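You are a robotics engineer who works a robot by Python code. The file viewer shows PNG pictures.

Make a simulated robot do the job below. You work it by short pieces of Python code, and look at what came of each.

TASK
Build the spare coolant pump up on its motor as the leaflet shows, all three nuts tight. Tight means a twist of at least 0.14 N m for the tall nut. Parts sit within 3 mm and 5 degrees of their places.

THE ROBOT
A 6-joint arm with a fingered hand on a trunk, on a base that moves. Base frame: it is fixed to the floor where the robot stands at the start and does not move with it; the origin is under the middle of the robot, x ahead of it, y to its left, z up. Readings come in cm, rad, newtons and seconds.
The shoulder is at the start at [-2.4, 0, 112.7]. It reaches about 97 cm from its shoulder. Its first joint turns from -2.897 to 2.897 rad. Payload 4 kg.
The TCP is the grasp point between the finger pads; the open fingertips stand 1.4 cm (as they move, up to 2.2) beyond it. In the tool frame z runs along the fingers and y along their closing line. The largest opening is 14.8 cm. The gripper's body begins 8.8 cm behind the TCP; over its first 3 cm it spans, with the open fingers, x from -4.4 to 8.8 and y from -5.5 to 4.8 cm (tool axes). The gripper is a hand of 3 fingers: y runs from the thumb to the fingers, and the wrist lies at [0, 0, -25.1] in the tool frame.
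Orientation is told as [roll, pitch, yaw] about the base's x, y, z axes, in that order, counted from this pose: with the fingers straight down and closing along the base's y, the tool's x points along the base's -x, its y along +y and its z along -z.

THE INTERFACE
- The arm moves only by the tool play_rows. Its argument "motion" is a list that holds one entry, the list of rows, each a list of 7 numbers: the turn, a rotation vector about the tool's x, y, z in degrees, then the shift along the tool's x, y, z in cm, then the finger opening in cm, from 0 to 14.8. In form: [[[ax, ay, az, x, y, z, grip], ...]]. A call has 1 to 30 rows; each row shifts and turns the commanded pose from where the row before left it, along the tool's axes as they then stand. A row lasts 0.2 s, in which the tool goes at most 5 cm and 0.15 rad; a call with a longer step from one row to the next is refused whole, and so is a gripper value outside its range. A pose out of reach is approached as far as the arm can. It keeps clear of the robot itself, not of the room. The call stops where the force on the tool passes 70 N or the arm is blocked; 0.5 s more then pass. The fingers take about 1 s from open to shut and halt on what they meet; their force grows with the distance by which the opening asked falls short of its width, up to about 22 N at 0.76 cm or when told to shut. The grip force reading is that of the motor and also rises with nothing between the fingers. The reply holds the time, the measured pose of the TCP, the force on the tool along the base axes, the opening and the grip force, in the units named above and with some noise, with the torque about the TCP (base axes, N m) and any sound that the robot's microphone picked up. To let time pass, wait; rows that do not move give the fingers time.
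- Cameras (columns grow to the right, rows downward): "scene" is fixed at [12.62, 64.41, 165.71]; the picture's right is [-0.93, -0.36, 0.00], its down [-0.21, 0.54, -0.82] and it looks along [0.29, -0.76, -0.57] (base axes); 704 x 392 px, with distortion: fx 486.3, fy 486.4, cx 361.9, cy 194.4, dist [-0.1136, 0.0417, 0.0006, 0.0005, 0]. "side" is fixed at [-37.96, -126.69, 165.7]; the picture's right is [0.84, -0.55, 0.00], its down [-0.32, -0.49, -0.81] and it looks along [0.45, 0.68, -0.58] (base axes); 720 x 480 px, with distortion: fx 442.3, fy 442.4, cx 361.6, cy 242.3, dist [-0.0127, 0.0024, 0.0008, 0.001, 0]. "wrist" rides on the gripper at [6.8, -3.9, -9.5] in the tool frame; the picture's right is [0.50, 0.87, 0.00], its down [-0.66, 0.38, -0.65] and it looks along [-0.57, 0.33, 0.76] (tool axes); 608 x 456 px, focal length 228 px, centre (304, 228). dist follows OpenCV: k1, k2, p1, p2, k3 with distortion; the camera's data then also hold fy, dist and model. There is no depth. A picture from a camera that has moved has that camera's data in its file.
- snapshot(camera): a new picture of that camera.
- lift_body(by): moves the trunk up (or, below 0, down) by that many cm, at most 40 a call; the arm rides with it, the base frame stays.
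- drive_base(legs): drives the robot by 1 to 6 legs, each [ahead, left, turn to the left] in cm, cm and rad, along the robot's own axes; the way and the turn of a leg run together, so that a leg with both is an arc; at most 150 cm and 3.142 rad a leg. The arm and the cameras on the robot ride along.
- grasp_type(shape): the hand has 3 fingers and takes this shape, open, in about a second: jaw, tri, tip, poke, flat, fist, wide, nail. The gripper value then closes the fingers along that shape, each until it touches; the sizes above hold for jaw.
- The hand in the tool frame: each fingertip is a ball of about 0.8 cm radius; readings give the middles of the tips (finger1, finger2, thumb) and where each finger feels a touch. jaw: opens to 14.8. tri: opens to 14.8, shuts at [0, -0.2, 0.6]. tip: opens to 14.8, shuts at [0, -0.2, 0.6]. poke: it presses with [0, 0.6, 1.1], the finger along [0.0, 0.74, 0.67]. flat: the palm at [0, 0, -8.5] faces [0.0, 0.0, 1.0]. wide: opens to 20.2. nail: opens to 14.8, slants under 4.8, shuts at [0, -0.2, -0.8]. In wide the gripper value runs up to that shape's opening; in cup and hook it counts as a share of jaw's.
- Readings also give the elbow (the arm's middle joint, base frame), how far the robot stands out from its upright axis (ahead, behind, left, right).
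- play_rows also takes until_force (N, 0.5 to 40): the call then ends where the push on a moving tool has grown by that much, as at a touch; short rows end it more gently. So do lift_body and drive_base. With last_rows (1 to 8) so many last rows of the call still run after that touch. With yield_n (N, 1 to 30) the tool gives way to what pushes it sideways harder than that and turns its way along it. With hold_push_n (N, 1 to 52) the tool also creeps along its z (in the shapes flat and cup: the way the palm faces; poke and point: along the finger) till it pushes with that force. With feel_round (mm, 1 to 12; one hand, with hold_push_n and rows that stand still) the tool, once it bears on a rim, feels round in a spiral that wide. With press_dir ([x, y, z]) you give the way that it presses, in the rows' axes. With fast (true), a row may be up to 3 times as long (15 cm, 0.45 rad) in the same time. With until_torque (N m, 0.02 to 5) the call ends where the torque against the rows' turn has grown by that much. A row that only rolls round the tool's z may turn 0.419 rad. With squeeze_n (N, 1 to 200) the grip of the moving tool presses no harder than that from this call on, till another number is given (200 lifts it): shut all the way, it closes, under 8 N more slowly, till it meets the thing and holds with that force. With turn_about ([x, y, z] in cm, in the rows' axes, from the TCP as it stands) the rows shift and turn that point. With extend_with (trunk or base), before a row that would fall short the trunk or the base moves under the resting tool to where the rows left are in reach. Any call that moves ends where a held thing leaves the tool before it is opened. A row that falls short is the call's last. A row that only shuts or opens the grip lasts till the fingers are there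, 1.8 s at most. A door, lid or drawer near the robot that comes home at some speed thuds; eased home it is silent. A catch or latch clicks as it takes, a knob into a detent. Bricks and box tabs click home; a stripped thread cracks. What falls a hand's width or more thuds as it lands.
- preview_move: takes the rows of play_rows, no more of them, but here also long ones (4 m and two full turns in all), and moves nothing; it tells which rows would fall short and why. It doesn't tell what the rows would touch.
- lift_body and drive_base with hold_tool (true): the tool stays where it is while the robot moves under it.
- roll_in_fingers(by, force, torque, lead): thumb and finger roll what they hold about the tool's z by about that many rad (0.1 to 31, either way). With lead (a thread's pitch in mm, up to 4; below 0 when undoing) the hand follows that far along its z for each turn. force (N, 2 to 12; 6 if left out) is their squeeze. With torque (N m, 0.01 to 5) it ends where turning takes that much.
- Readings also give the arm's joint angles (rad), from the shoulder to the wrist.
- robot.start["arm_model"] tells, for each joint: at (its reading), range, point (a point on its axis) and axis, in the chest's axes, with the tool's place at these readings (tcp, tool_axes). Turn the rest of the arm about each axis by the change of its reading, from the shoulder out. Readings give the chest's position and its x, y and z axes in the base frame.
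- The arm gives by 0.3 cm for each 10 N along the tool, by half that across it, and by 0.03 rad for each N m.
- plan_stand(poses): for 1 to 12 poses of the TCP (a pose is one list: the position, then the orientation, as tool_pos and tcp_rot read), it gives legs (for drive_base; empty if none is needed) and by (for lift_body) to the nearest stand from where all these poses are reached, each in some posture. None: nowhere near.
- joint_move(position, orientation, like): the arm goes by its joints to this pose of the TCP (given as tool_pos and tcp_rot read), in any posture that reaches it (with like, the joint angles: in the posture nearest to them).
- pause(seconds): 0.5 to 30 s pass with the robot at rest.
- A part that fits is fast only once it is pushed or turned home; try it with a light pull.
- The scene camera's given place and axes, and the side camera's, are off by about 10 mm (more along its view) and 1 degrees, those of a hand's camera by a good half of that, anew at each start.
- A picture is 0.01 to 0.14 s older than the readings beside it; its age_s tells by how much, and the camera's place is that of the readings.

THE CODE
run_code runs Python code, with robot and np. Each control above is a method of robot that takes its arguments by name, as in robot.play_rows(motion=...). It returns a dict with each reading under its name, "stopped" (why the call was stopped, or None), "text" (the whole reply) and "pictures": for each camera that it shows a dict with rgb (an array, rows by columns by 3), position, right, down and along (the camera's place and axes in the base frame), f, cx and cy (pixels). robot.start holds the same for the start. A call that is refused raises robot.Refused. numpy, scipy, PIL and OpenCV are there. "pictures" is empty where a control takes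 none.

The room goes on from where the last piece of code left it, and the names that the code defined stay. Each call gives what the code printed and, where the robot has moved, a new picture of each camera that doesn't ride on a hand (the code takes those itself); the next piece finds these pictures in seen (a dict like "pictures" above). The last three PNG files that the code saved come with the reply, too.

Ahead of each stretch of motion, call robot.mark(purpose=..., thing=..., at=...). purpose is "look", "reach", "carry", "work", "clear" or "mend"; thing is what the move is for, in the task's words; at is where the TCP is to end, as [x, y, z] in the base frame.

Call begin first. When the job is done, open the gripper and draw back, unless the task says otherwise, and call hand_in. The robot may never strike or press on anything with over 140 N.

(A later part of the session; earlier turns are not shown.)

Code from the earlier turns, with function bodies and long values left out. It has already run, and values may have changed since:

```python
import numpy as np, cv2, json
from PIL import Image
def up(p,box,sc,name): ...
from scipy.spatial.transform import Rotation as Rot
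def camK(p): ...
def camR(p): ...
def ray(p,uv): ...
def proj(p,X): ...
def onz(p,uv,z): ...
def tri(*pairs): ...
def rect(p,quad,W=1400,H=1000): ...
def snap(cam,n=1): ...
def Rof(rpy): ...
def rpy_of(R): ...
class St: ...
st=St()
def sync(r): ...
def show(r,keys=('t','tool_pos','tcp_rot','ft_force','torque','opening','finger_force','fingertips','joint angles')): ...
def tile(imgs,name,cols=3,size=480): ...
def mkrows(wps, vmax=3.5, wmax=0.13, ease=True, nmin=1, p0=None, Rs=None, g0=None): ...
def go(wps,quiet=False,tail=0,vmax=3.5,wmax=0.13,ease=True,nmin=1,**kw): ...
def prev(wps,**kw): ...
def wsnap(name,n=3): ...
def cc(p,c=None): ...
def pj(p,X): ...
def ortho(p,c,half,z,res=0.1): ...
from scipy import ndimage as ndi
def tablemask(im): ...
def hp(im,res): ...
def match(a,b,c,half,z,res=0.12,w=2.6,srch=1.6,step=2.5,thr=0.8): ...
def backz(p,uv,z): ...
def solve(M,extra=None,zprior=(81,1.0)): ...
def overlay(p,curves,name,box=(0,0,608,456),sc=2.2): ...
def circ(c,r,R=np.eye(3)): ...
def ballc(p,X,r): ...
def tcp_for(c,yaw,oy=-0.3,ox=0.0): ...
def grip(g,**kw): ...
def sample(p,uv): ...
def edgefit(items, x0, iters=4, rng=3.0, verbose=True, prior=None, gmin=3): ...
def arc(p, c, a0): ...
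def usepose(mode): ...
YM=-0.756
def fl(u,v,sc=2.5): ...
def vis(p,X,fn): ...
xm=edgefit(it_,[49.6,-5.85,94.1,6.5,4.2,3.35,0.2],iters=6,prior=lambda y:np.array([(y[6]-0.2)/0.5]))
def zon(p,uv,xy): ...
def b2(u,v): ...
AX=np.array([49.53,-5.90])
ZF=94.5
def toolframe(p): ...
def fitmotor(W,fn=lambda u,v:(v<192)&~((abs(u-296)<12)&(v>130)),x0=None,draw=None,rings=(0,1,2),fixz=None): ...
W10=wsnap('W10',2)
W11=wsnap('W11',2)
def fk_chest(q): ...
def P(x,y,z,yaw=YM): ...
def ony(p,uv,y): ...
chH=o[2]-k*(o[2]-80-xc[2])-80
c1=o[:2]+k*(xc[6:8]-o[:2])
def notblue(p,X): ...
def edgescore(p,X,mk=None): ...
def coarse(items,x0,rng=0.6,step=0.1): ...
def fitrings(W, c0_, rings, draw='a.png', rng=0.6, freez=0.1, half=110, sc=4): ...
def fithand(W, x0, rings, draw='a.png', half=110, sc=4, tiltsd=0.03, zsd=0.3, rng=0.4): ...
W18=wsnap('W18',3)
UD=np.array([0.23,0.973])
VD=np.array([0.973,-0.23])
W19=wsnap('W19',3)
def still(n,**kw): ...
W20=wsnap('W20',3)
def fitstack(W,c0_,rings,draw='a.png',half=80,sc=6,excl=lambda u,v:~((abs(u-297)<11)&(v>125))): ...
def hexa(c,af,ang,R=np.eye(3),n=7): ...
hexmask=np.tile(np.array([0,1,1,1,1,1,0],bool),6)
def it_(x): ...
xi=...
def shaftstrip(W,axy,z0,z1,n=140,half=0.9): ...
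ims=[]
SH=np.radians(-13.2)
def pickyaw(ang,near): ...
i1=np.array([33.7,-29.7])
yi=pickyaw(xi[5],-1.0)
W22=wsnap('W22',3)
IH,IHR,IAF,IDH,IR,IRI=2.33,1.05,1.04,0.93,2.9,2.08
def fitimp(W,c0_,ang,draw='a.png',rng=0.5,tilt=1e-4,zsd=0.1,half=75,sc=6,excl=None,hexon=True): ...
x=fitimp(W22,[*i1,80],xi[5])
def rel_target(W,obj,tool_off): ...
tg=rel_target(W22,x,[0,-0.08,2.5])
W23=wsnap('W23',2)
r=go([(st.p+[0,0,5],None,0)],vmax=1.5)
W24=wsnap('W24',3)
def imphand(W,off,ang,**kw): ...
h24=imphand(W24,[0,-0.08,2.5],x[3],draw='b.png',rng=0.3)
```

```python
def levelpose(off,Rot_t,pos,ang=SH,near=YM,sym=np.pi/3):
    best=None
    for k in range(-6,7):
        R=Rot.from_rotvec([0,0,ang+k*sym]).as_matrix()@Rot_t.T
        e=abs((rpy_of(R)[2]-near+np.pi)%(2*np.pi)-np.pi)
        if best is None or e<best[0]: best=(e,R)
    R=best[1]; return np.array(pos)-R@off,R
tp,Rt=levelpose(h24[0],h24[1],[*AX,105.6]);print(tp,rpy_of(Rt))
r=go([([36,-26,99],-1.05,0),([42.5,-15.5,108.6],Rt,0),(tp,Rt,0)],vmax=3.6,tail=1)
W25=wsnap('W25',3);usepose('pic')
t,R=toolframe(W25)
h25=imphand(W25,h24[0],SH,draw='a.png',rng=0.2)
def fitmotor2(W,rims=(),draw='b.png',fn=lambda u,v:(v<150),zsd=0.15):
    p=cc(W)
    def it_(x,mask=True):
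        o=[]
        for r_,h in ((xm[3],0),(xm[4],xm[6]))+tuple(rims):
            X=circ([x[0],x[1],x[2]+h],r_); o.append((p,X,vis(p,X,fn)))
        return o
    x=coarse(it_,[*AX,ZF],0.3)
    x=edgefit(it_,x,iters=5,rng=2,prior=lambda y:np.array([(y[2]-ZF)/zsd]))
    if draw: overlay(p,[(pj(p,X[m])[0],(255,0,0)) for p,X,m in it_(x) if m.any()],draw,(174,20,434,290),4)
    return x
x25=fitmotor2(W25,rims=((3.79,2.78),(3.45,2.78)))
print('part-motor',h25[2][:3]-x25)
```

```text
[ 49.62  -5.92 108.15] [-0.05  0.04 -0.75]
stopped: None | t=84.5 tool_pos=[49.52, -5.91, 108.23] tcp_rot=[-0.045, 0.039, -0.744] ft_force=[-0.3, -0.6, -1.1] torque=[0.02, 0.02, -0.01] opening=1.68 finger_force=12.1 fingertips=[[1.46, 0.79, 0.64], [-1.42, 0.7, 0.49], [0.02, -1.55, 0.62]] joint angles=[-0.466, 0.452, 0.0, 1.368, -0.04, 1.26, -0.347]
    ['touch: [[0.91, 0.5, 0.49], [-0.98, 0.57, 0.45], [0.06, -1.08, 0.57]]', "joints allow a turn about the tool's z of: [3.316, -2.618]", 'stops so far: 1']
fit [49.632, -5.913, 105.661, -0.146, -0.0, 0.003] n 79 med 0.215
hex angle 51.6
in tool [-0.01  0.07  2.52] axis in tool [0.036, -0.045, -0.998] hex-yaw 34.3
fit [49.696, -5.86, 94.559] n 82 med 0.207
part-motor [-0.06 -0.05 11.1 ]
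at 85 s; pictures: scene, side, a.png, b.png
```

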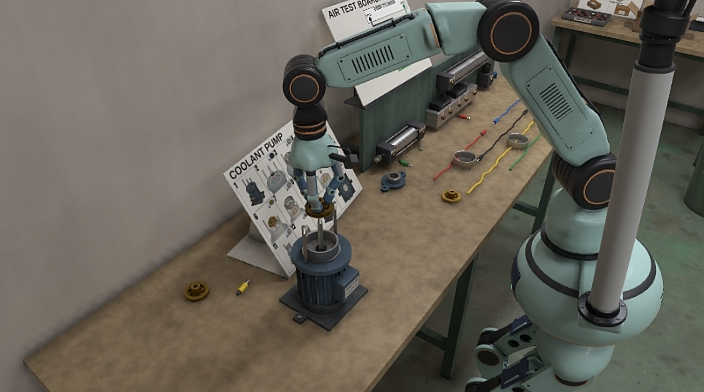

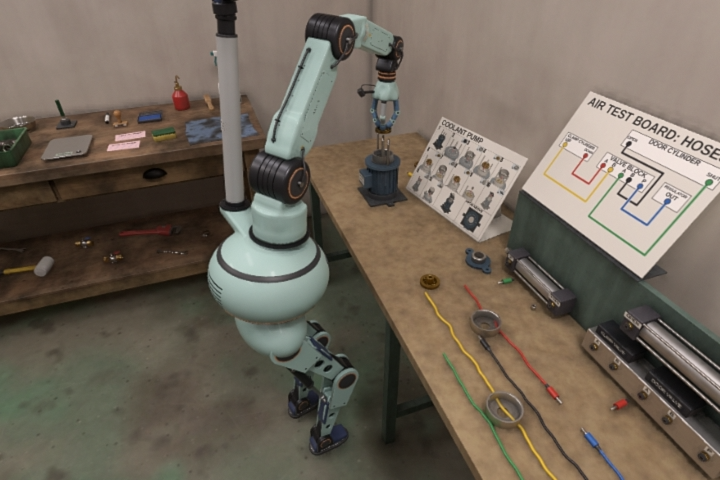

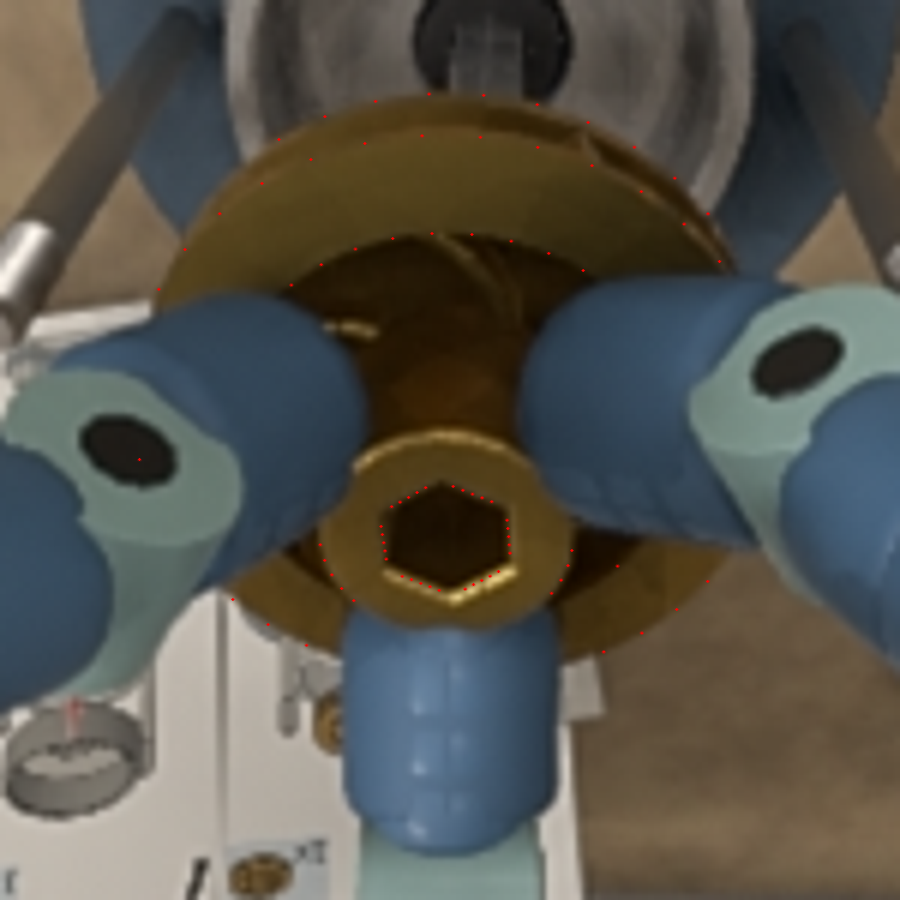

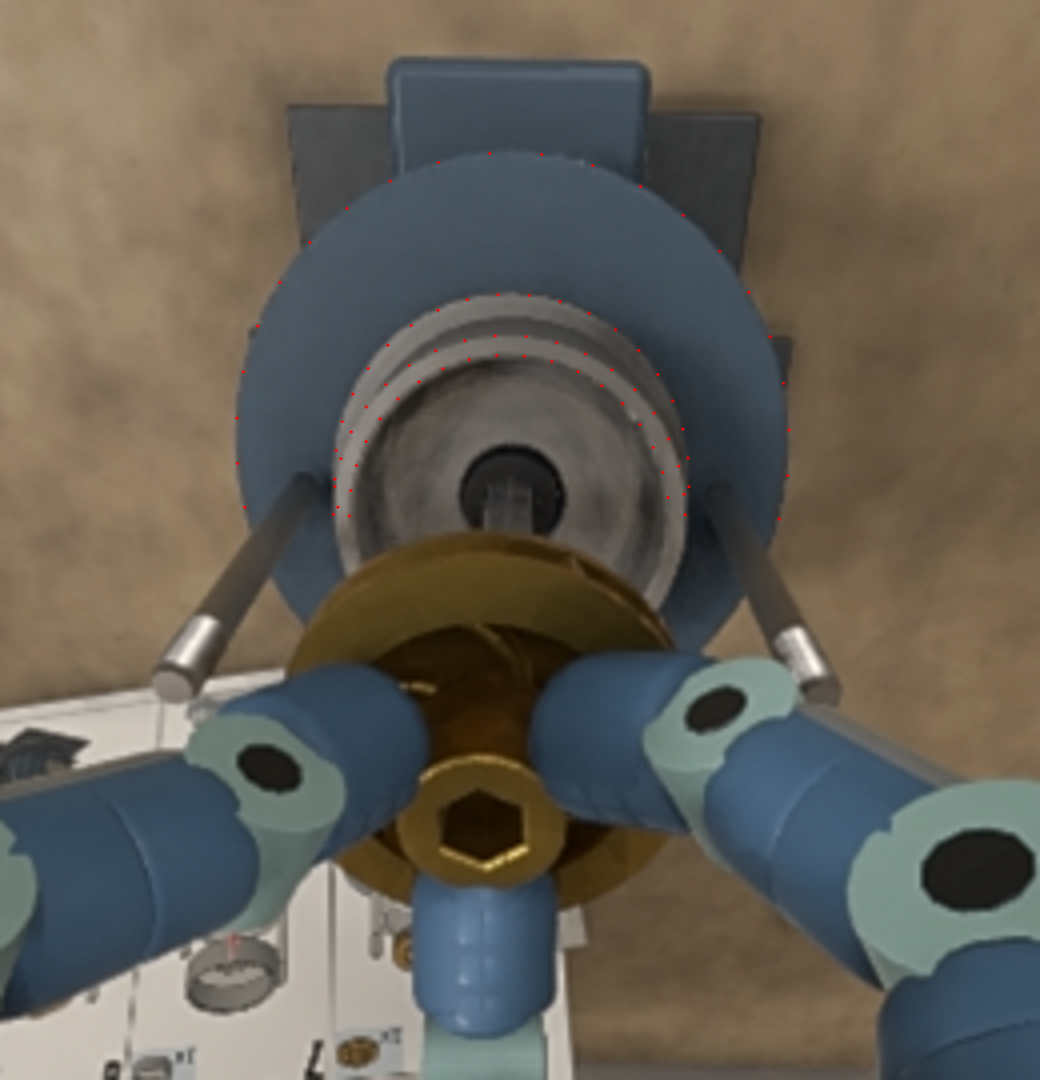

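```python
q=st.p[:2]+[0.05,0.04]; zoff=st.p[2]-(h25[2][2]-x25[2]+ZF)
r=go([([*q,104.6+zoff],None,0),([*q,100.5+zoff],None,0)],vmax=0.35,ease=False,until_force=4)
W26=wsnap('W26',3);usepose('pic');t,R=toolframe(W26);print(t,t+R@h25[0])
up(W26,(194,80,394,280),5,'a.png')
```

```text
stopped: stopped in row 12: the force on the tool changed by as much as was asked; the commanded pose now lies on the row's line, as far along as the tool got | t=87.4 tool_pos=[49.74, -5.81, 104.83] tcp_rot=[-0.047, 0.039, -0.747] ft_force=[-1.1, -1.9, -1.1] torque=[-0.03, 0.01, 0.0] opening=1.71 finger_force=12.0 fingertips=[[1.39, 0.79, 0.59], [-1.42, 0.7, 0.49], [0.02, -1.55, 0.62]] joint angles=[-0.463, 0.485, 0.0, 1.415, -0.042, 1.18, -0.347]
    ['touch: [[1.0, 0.45, 0.61], [-0.91, 0.62, 0.52], [-0.04, -1.1, 0.62]]', "joints allow a turn about the tool's z of: [3.316, -2.618]", 'stops so far: 1', "stopped in row 12: the force on the tool changed by as much as was asked; the commanded pose now lies on the row's line, as far along as the tool got"]
[ 49.75  -6.02 104.72] [ 49.66  -6.   102.2 ]
at 87 s; pictures: scene, side, a.png
```

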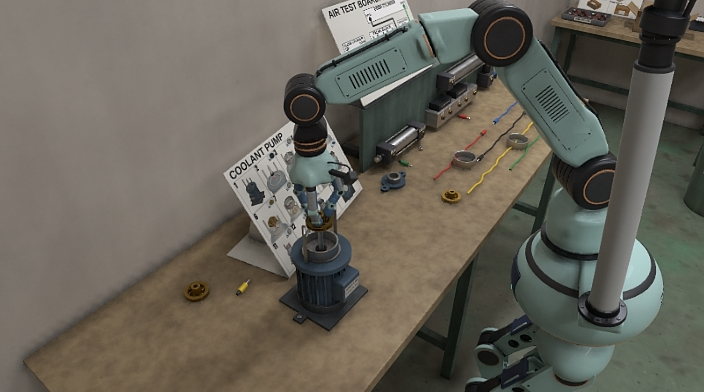

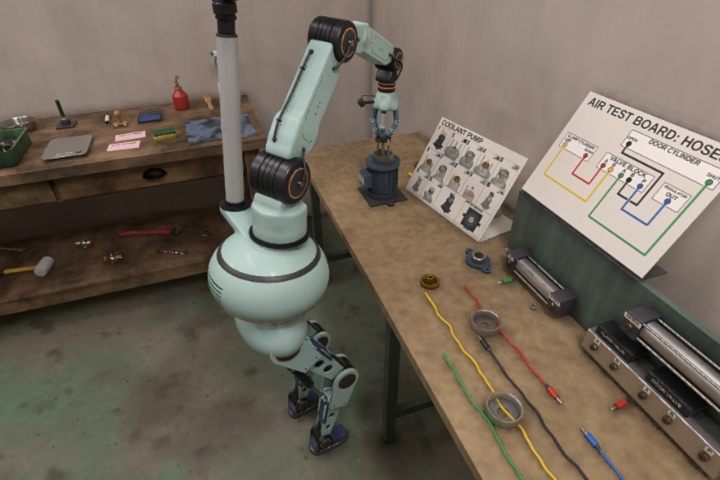

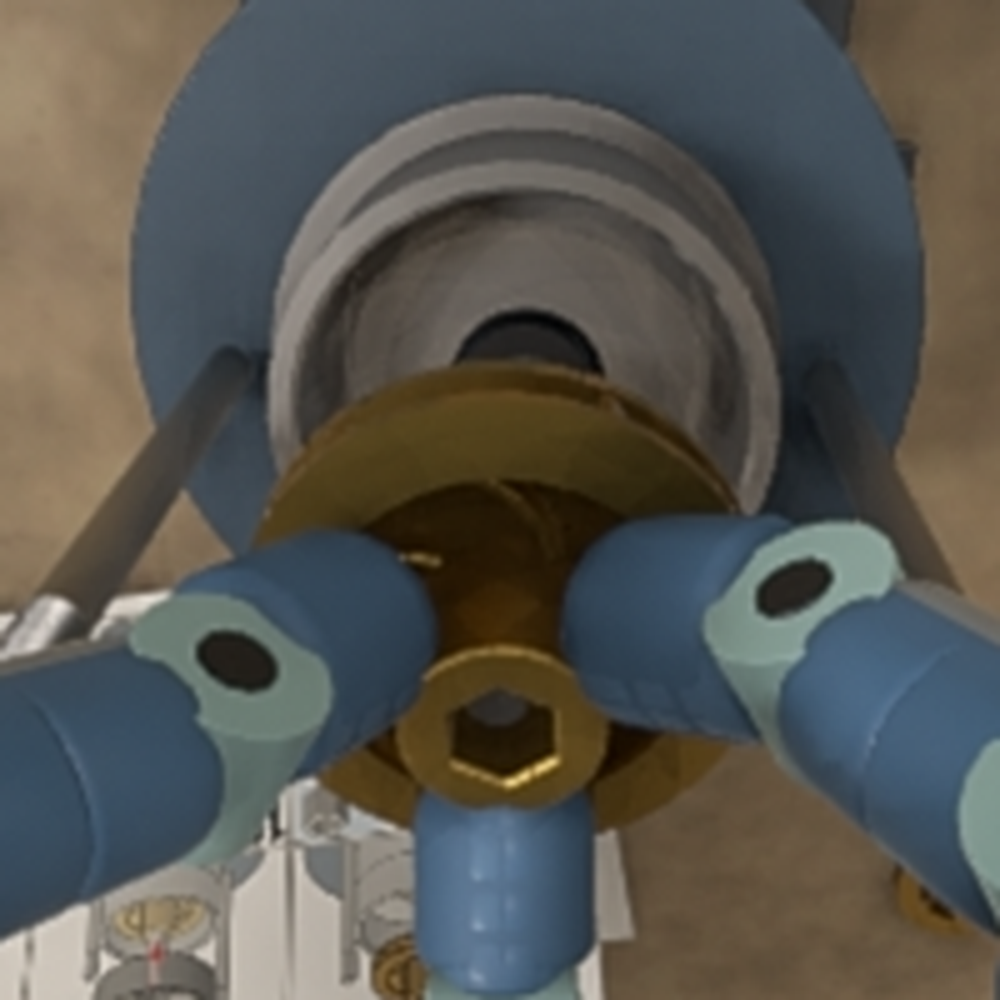

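```python
h26=imphand(W26,h25[0],SH,draw='a.png',rng=0)
x26=fitmotor2(W26,rims=((3.79,2.78),(3.45,2.78)))
d=h26[2][:3]-x26;print('part-motor',d,d[:2]@UD,d[:2]@VD)
```

```text
fit [49.623, -6.035, 102.182, -0.226, -0.018, 0.027] n 76 med 0.19
hex angle 47.1
in tool [-0.01  0.02  2.54] axis in tool [0.031, -0.016, -0.999] hex-yaw 29.8
fit [49.612, -6.049, 94.534] n 70 med 0.258
part-motor [0.01 0.01 7.65] 0.016103785349382973 0.00732543022737258
at 87 s; pictures: a.png, b.png
```

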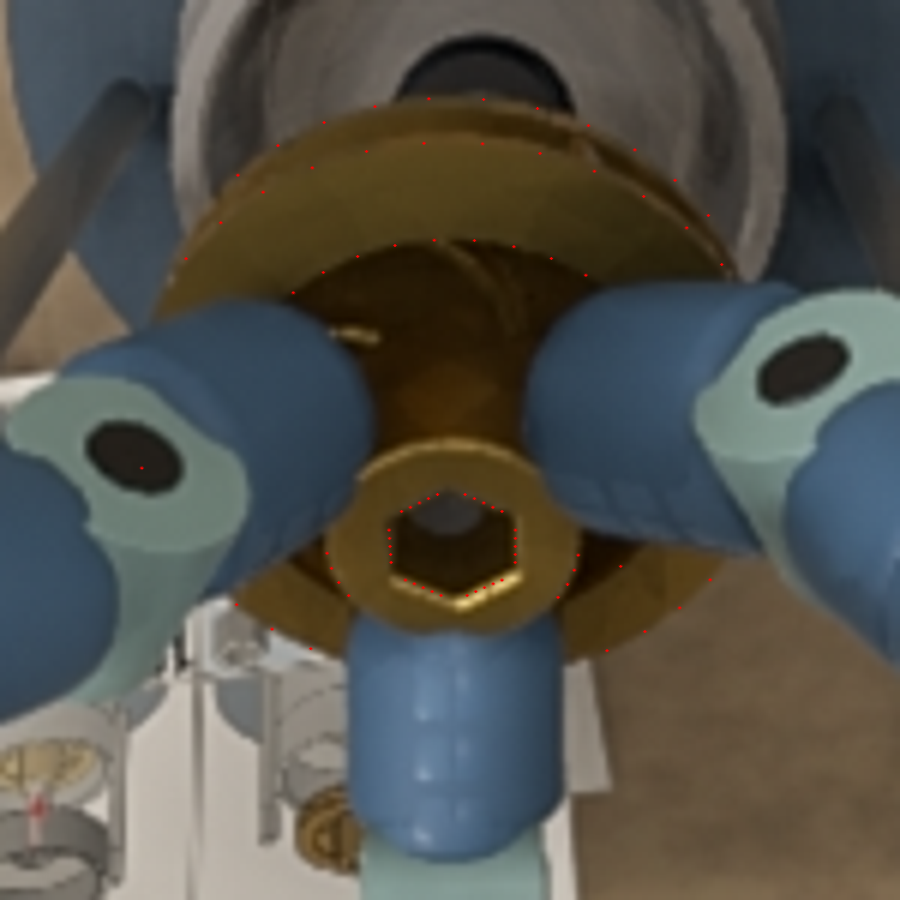

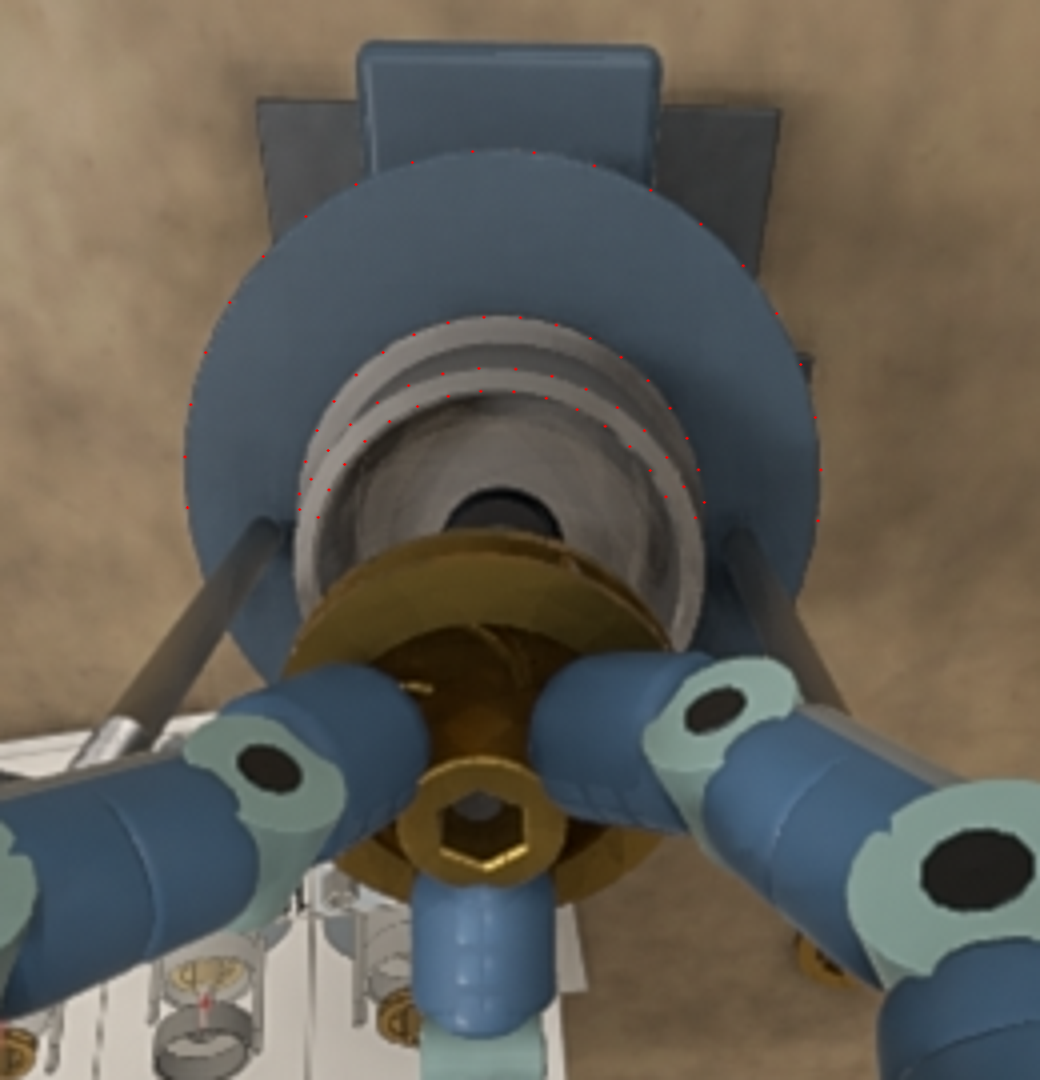

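```python
def step(d,rot=None,**kw):
    # a move by d (base frame) from the commanded pose
    return go([(st.p+np.array(d),rot,None)],**kw)
z0=st.p[2]
q=st.p[:2]+[-0.08,-0.08]
r=go([([*q,z0-0.15],None,0),([*q,z0-6.2],None,0)],vmax=0.4,ease=False,until_force=6)
W27=wsnap('W27',3);usepose('pic');t,R=toolframe(W27);print(t,t+R@h25[0])
Image.fromarray(W27['rgb'][::-1,::-1]).resize((1216,912),Image.BICUBIC).save('a.png')
```

```text
stopped: None | t=91.1 tool_pos=[49.59, -5.9, 98.68] tcp_rot=[-0.046, 0.038, -0.747] ft_force=[-2.3, -0.6, 1.6] torque=[-0.01, 0.02, -0.02] opening=1.72 finger_force=11.8 fingertips=[[1.39, 0.79, 0.59], [-1.45, 0.67, 0.48], [0.02, -1.55, 0.62]] joint angles=[-0.457, 0.55, 0.0, 1.492, -0.044, 1.038, -0.347]
    ['touch: [[0.94, 0.44, 0.68], [-0.93, 0.62, 0.47], [-0.08, -1.18, 0.48]]', "joints allow a turn about the tool's z of: [3.316, -2.618]", 'stops so far: 1']
[49.65 -6.04 98.63] [49.56 -6.01 96.11]
at 91 s; pictures: scene, side, a.png
```

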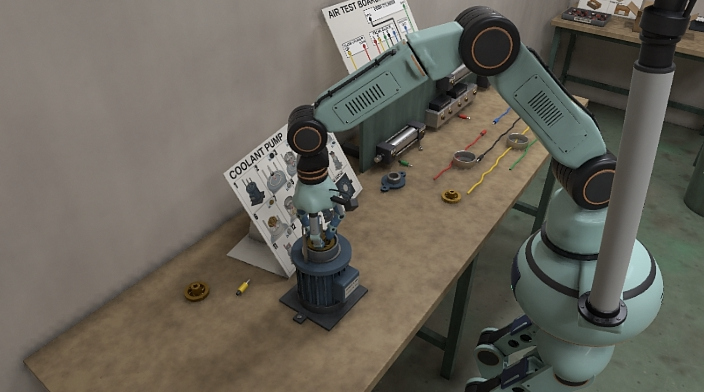

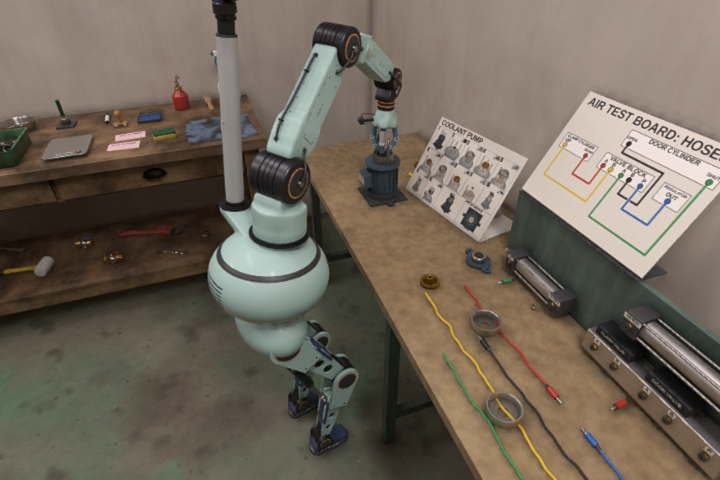

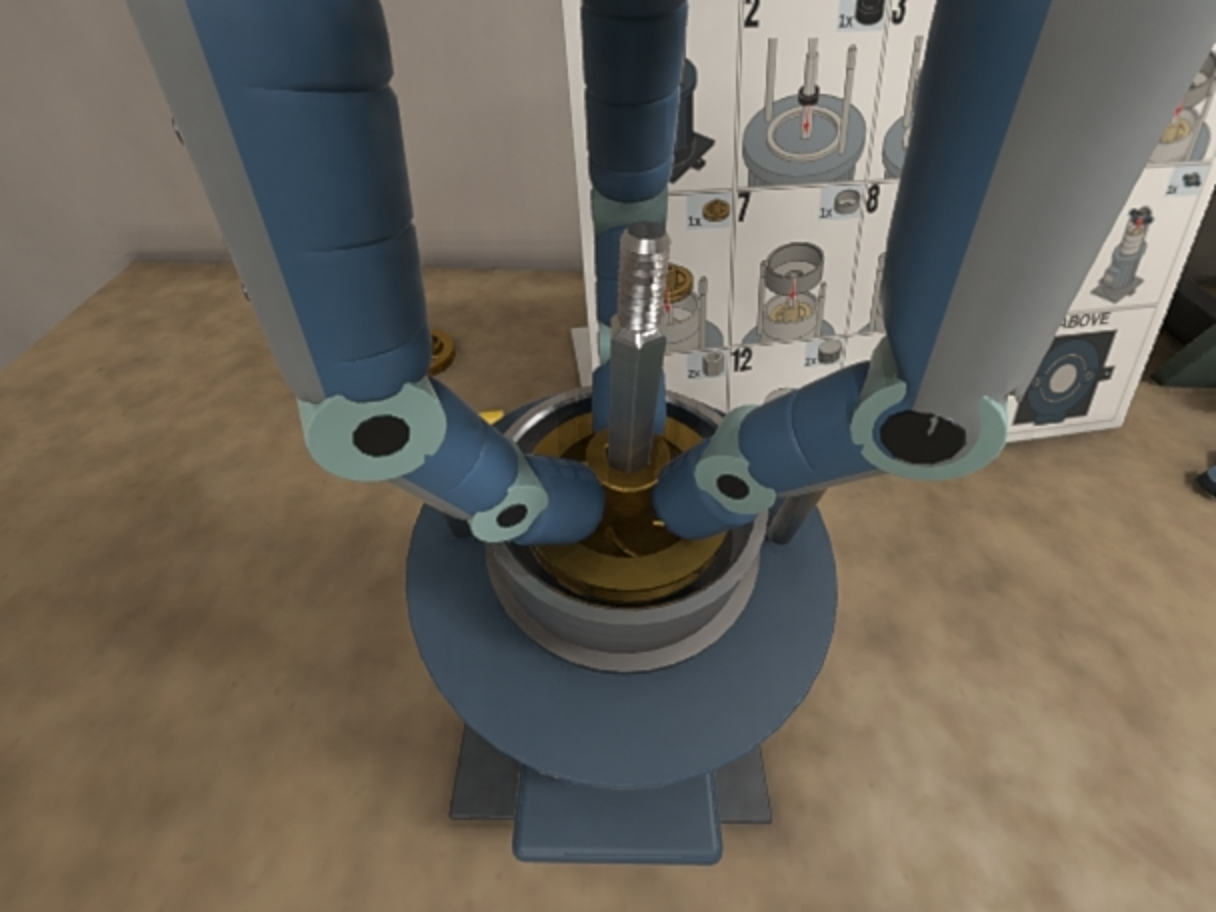

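```python
r=step([-0.05,0,-0.55],vmax=0.3,ease=False,until_force=4)
robot.mark(purpose='clear',thing='first impeller',at=[49.55,-5.9,108.0])
r=grip(2.8)
r=go([([st.p[0],st.p[1],108.0],YM,2.8)],vmax=3.0)
W28=wsnap('W28',4);usepose('pic')
x28=fitmotor2(W28,rims=((3.79,2.78),(3.45,2.78)))
def impheight(W,xm_,z,draw='a.png'):
    p=cc(W);ex=lambda u,v:~((abs(u-297)<10)&(v>135))
    def it_(x):
        o=[]
        for r_,h,m in ((IHR,IH,None),(IR,IDH,~arc(p,np.array([*AX,97]),0.2)),(IRI,IDH,None)):
            X=circ([x[0],x[1],x[2]+h],r_);mm=vis(p,X,ex)&notblue(p,X);o.append((p,X,mm if m is None else mm&m))
        return o
    x=edgefit(it_,[*xm_[:2],xm_[2]+z],iters=5,rng=2.5,prior=lambda y:np.array([(y[0]-xm_[0])/0.02,(y[1]-xm_[1])/0.02]))
    u,v=np.round(pj(p,x)[0][0]).astype(int)
    overlay(p,[(pj(p,X[m])[0],(255,0,0)) for p,X,m in it_(x) if m.any()],draw,(u-70,v-60,u+70,v+80),6)
    print('impeller over flange',x-xm_)
impheight(W28,x28,0.75)
```

```text
stopped: None | t=92.0 tool_pos=[49.58, -5.74, 98.18] tcp_rot=[-0.043, 0.037, -0.749] ft_force=[-0.7, -1.4, 3.9] torque=[0.01, 0.0, -0.07] opening=1.74 finger_force=11.9 fingertips=[[1.39, 0.79, 0.59], [-1.49, 0.75, 0.58], [0.01, -1.51, 0.5]] joint angles=[-0.457, 0.555, 0.0, 1.497, -0.044, 1.026, -0.344]
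    ['touch: [[0.93, 0.51, 0.61], [-1.05, 0.63, 0.53], [-0.26, -1.09, 0.51]]', "joints allow a turn about the tool's z of: [3.316, -2.618]", 'stops so far: 1']
stopped: None | t=94.1 tool_pos=[49.56, -5.75, 98.22] tcp_rot=[-0.045, 0.038, -0.745] ft_force=[0.2, 0.6, -0.6] torque=[-0.03, -0.01, -0.03] opening=2.77 finger_force=0.0 fingertips=[[1.92, 1.07, 0.62], [-1.84, 0.97, 0.61], [0.08, -2.21, 0.6]] joint angles=[-0.457, 0.555, 0.0, 1.497, -0.044, 1.028, -0.346]
    ['mean force: [-0.13, -0.12, 0.33]', "joints allow a turn about the tool's z of: [3.316, -2.618]", 'stops so far: 1']
stopped: None | t=95.6 tool_pos=[49.6, -5.76, 107.9] tcp_rot=[0.003, -0.001, -0.759] ft_force=[0.1, -0.4, 0.0] torque=[-0.02, -0.01, 0.03] opening=2.78 finger_force=0.1 fingertips=[[1.92, 1.07, 0.62], [-1.85, 1.11, 0.59], [0.08, -2.21, 0.6]] joint angles=[-0.476, 0.414, 0.0, 1.442, -0.063, 1.168, -0.314]
    ["joints allow a turn about the tool's z of: [3.316, -2.618]", 'stops so far: 1']
fit [49.742, -5.986, 94.64] n 80 med 0.291
fit [49.74, -6.012, 95.412] n 68 med 0.105
impeller over flange [-0.   -0.03  0.77]
at 96 s; pictures: scene, side, b.png, a.png
```

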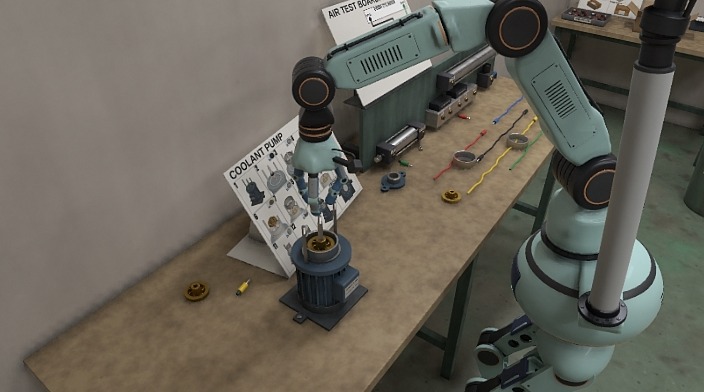

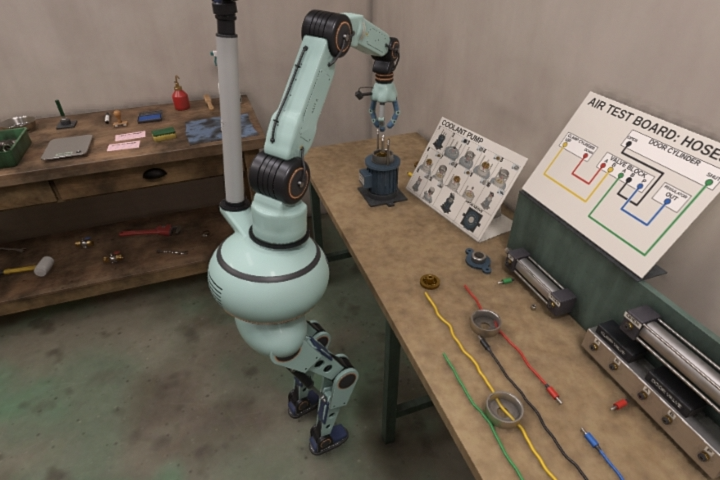

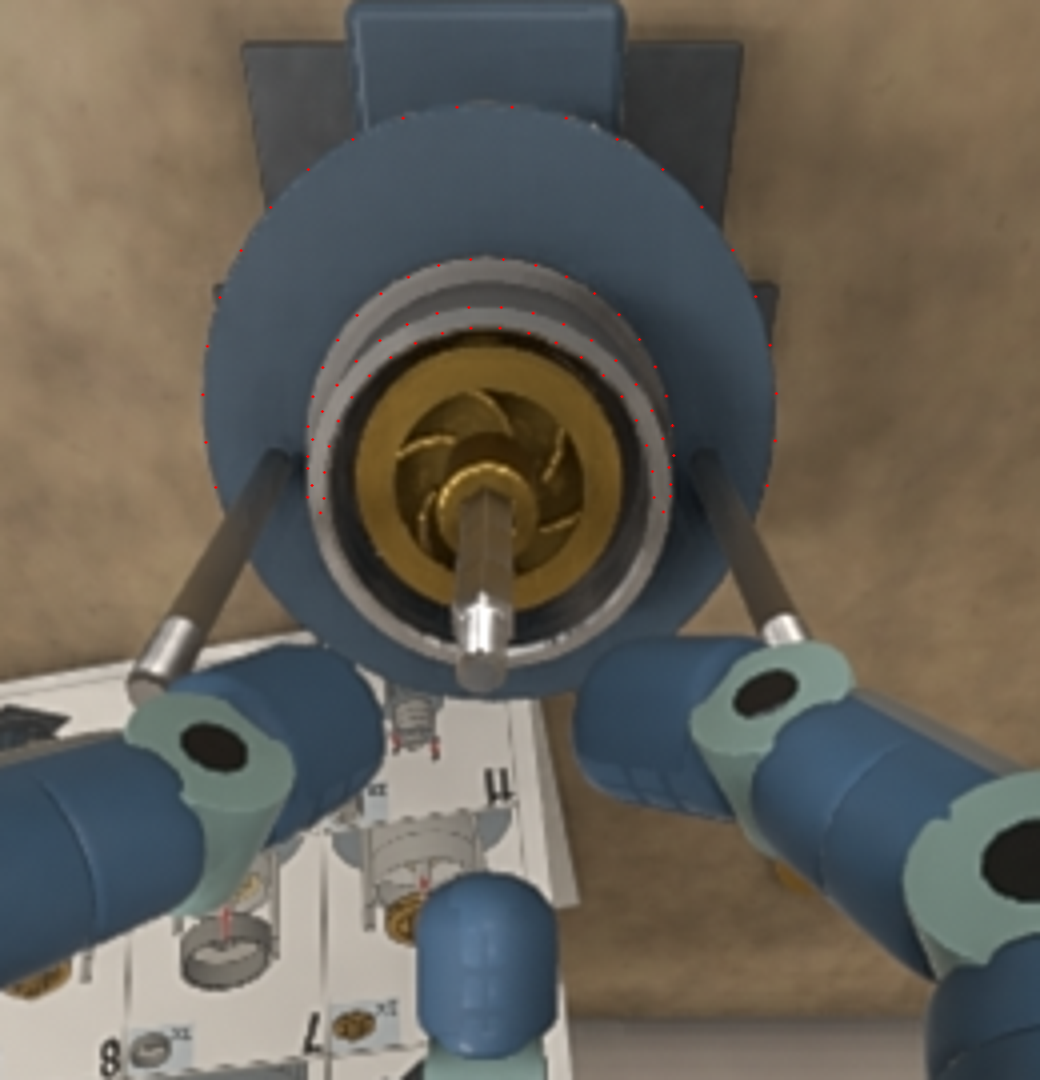

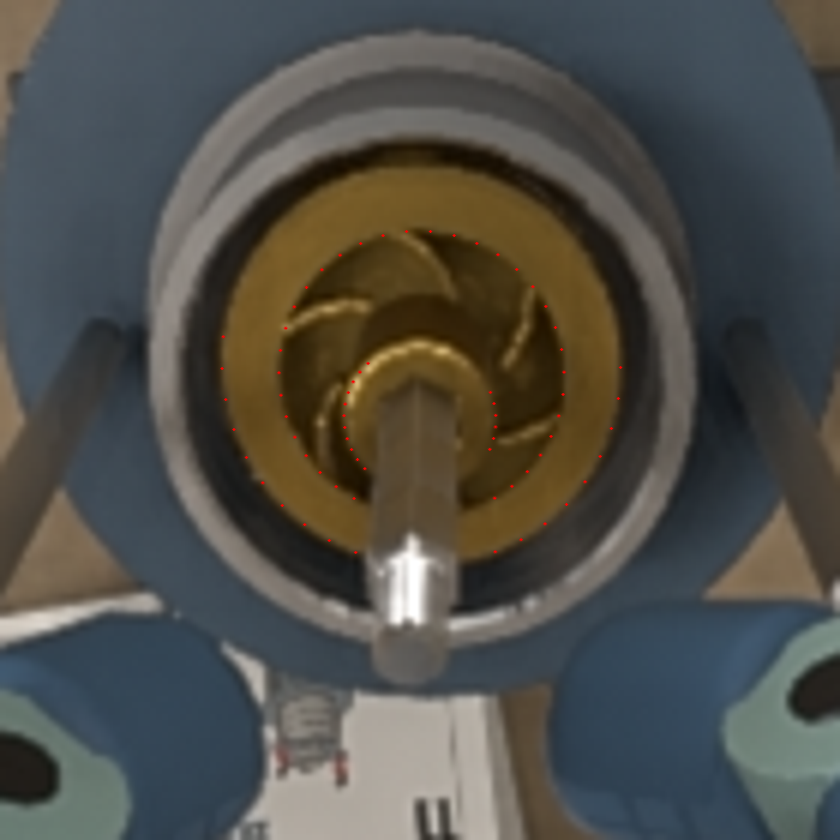

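```python
chrings=[(3.79,chH,0),(3.45,chH,0),(1.27,0.35,0)]
robot.mark(purpose='reach',thing='second chamber',at=[*c1,82.3])
sync(st.last)
r=go([([45,-20,108.5],YM,3.5),([36,-55,101],-0.85,8),([32.1,-75,91],-0.9,9.6),([*c1,86.4],-0.9,9.6)],vmax=4.2,tail=1)
W29=wsnap('W29',3);usepose('pic')
Image.fromarray(W29['rgb'][::-1,::-1]).resize((1520,1140),Image.BICUBIC).save('b.png')
x=fitrings(W29,[*c1,80],chrings);print(toolframe(W29)[0])
```

```text
stopped: None | t=100.3 tool_pos=[31.99, -76.93, 86.2] tcp_rot=[0.0, -0.002, -0.897] ft_force=[-0.1, -1.1, 0.1] torque=[0.01, 0.02, -0.02] opening=9.59 finger_force=0.1 fingertips=[[4.81, 2.85, 0.6], [-4.84, 2.8, 0.58], [0.03, -5.59, 0.54]] joint angles=[0.969, 0.787, 0.0, 1.541, 0.162, 0.745, -1.761]
    ["joints allow a turn about the tool's z of: [4.712, -1.222]", 'stops so far: 1']
fit [31.658, -77.135, 80.179] n 109 med 0.12
[ 31.99 -77.13  86.17]
at 100 s; pictures: scene, side, b.png, a.png
```

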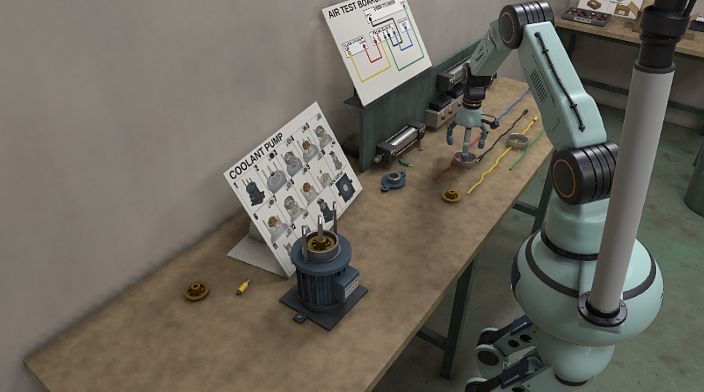

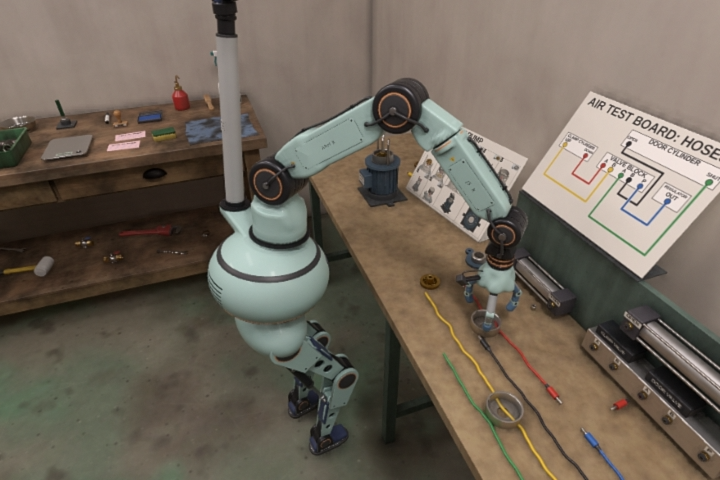

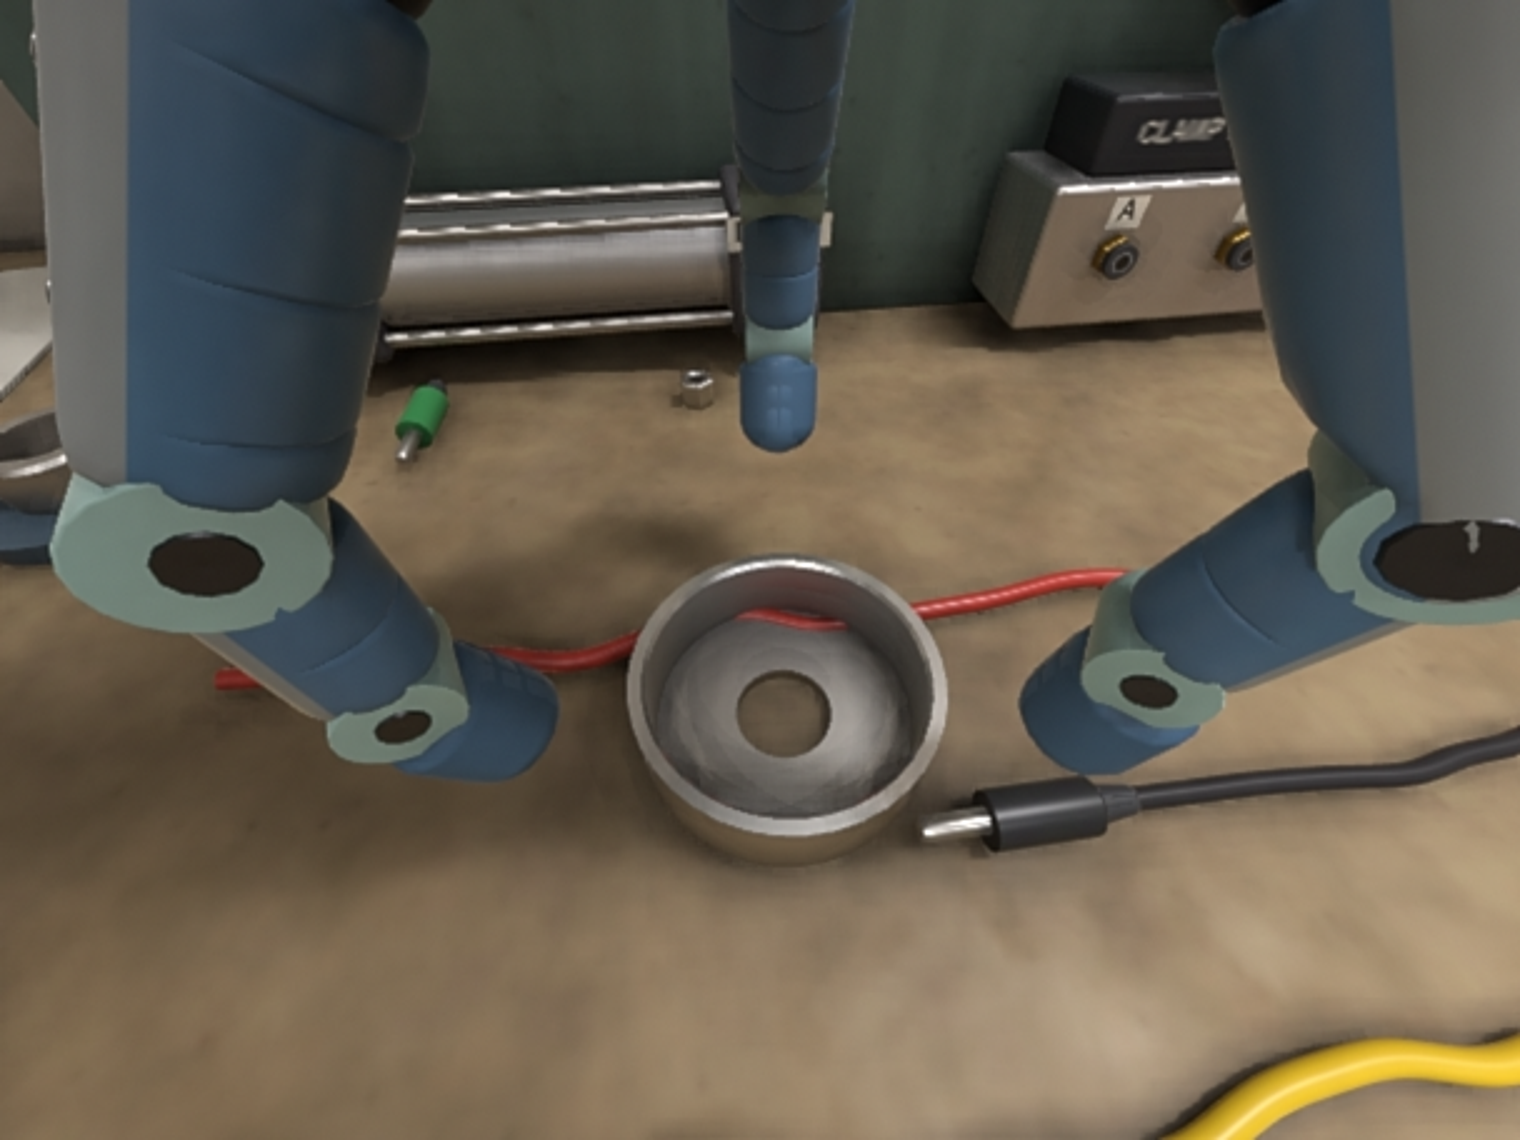

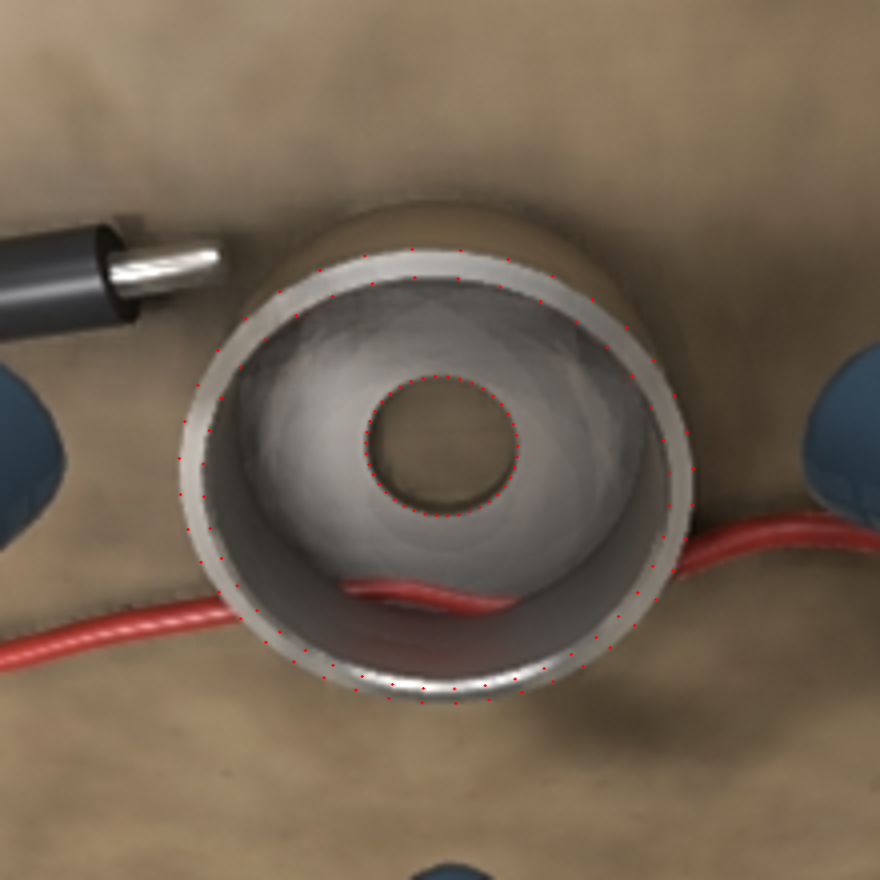

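```python
p=cc(W29)
pl=backz(p,[fl(925,830),fl(988,818),fl(1105,808)],80.7);print(pl)
yw=-1.5;Rw=Rof([0,0,yw]);tips=x+np.array([[4.8,2.8,0],[-4.8,2.8,0],[0,-5.6,0]])@Rw.T
print('clear',np.linalg.norm(tips[:,None,:2]-pl[None,:,:2],axis=2).min(1))
t,R=toolframe(W29);tg=st.p+(x-Rw@np.array([-0.05,-0.1,2.25])-t)
r=go([([tg[0],tg[1],tg[2]+2.4],yw,9.6),(tg,yw,9.6)],vmax=1.5,wmax=0.14)
def shut(sq,n=2):
    r=robot.play_rows(motion=[[[0,0,0,0,0,0,0.]]*n],squeeze_n=sq); st.last=r; st.grip=0; show(r); return r
r=shut(12)
robot.mark(purpose='carry',thing='second chamber',at=[*AX,99.3])
r=go([(st.p+[0,0,5],None,0)],vmax=1.8)
W30=wsnap('W30',3);usepose('pic')
chh=chrings+[(3.79,0.25,1),(3.45,0.35,-1)]
hx=fithand(W30,[-0.1,-0.1,2.25],chh)
```

```text
[[ 27.63 -78.99  80.7 ]
 [ 27.33 -80.5   80.7 ]
 [ 26.53 -83.2   80.7 ]]
clear [9.42 7.56 2.14]
stopped: None | t=102.3 tool_pos=[31.63, -76.86, 82.67] tcp_rot=[-0.001, 0.006, -1.495] ft_force=[-0.8, -0.1, 0.0] torque=[0.0, 0.01, -0.02] opening=9.59 finger_force=0.1 fingertips=[[4.81, 2.85, 0.6], [-4.84, 2.8, 0.58], [0.03, -5.59, 0.54]] joint angles=[0.967, 0.853, 0.0, 1.531, 0.175, 0.696, -1.173]
    ["joints allow a turn about the tool's z of: [4.189, -1.745]", 'stops so far: 1']
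stopped: None | t=103.9 tool_pos=[31.6, -76.87, 82.65] tcp_rot=[0.0, 0.006, -1.495] ft_force=[-1.0, 1.1, -0.7] torque=[-0.01, 0.02, -0.02] opening=7.01 finger_force=12.0 fingertips=[[3.7, 2.15, 0.6], [-3.7, 2.1, 0.67], [0.06, -4.21, 0.66]] joint angles=[0.967, 0.853, 0.0, 1.531, 0.175, 0.695, -1.175]
    ['mean force: [-0.18, -0.24, 0.15]', 'touch: [[3.22, 1.9, 0.63], [-3.19, 1.92, 0.68], [0.01, -3.71, 0.58]]', "joints allow a turn about the tool's z of: [4.189, -1.745]", 'stops so far: 1']
stopped: None | t=105.4 tool_pos=[31.71, -77.03, 87.7] tcp_rot=[0.0, 0.006, -1.495] ft_force=[0.5, -0.6, -3.2] torque=[0.01, -0.05, -0.04] opening=6.98 finger_force=12.4 fingertips=[[3.7, 2.15, 0.6], [-3.7, 2.1, 0.67], [0.06, -4.21, 0.66]] joint angles=[0.979, 0.761, 0.0, 1.541, 0.161, 0.777, -1.164]
    ['touch: [[3.16, 1.93, 0.62], [-3.19, 1.94, 0.55], [-0.07, -3.73, 0.57]]', "joints allow a turn about the tool's z of: [4.014, -1.745]", 'stops so far: 1']
fit [0.071, -0.023, 2.422, 0.005, -0.001] n 134 med 0.25
at 105 s; pictures: scene, side, a.png
```

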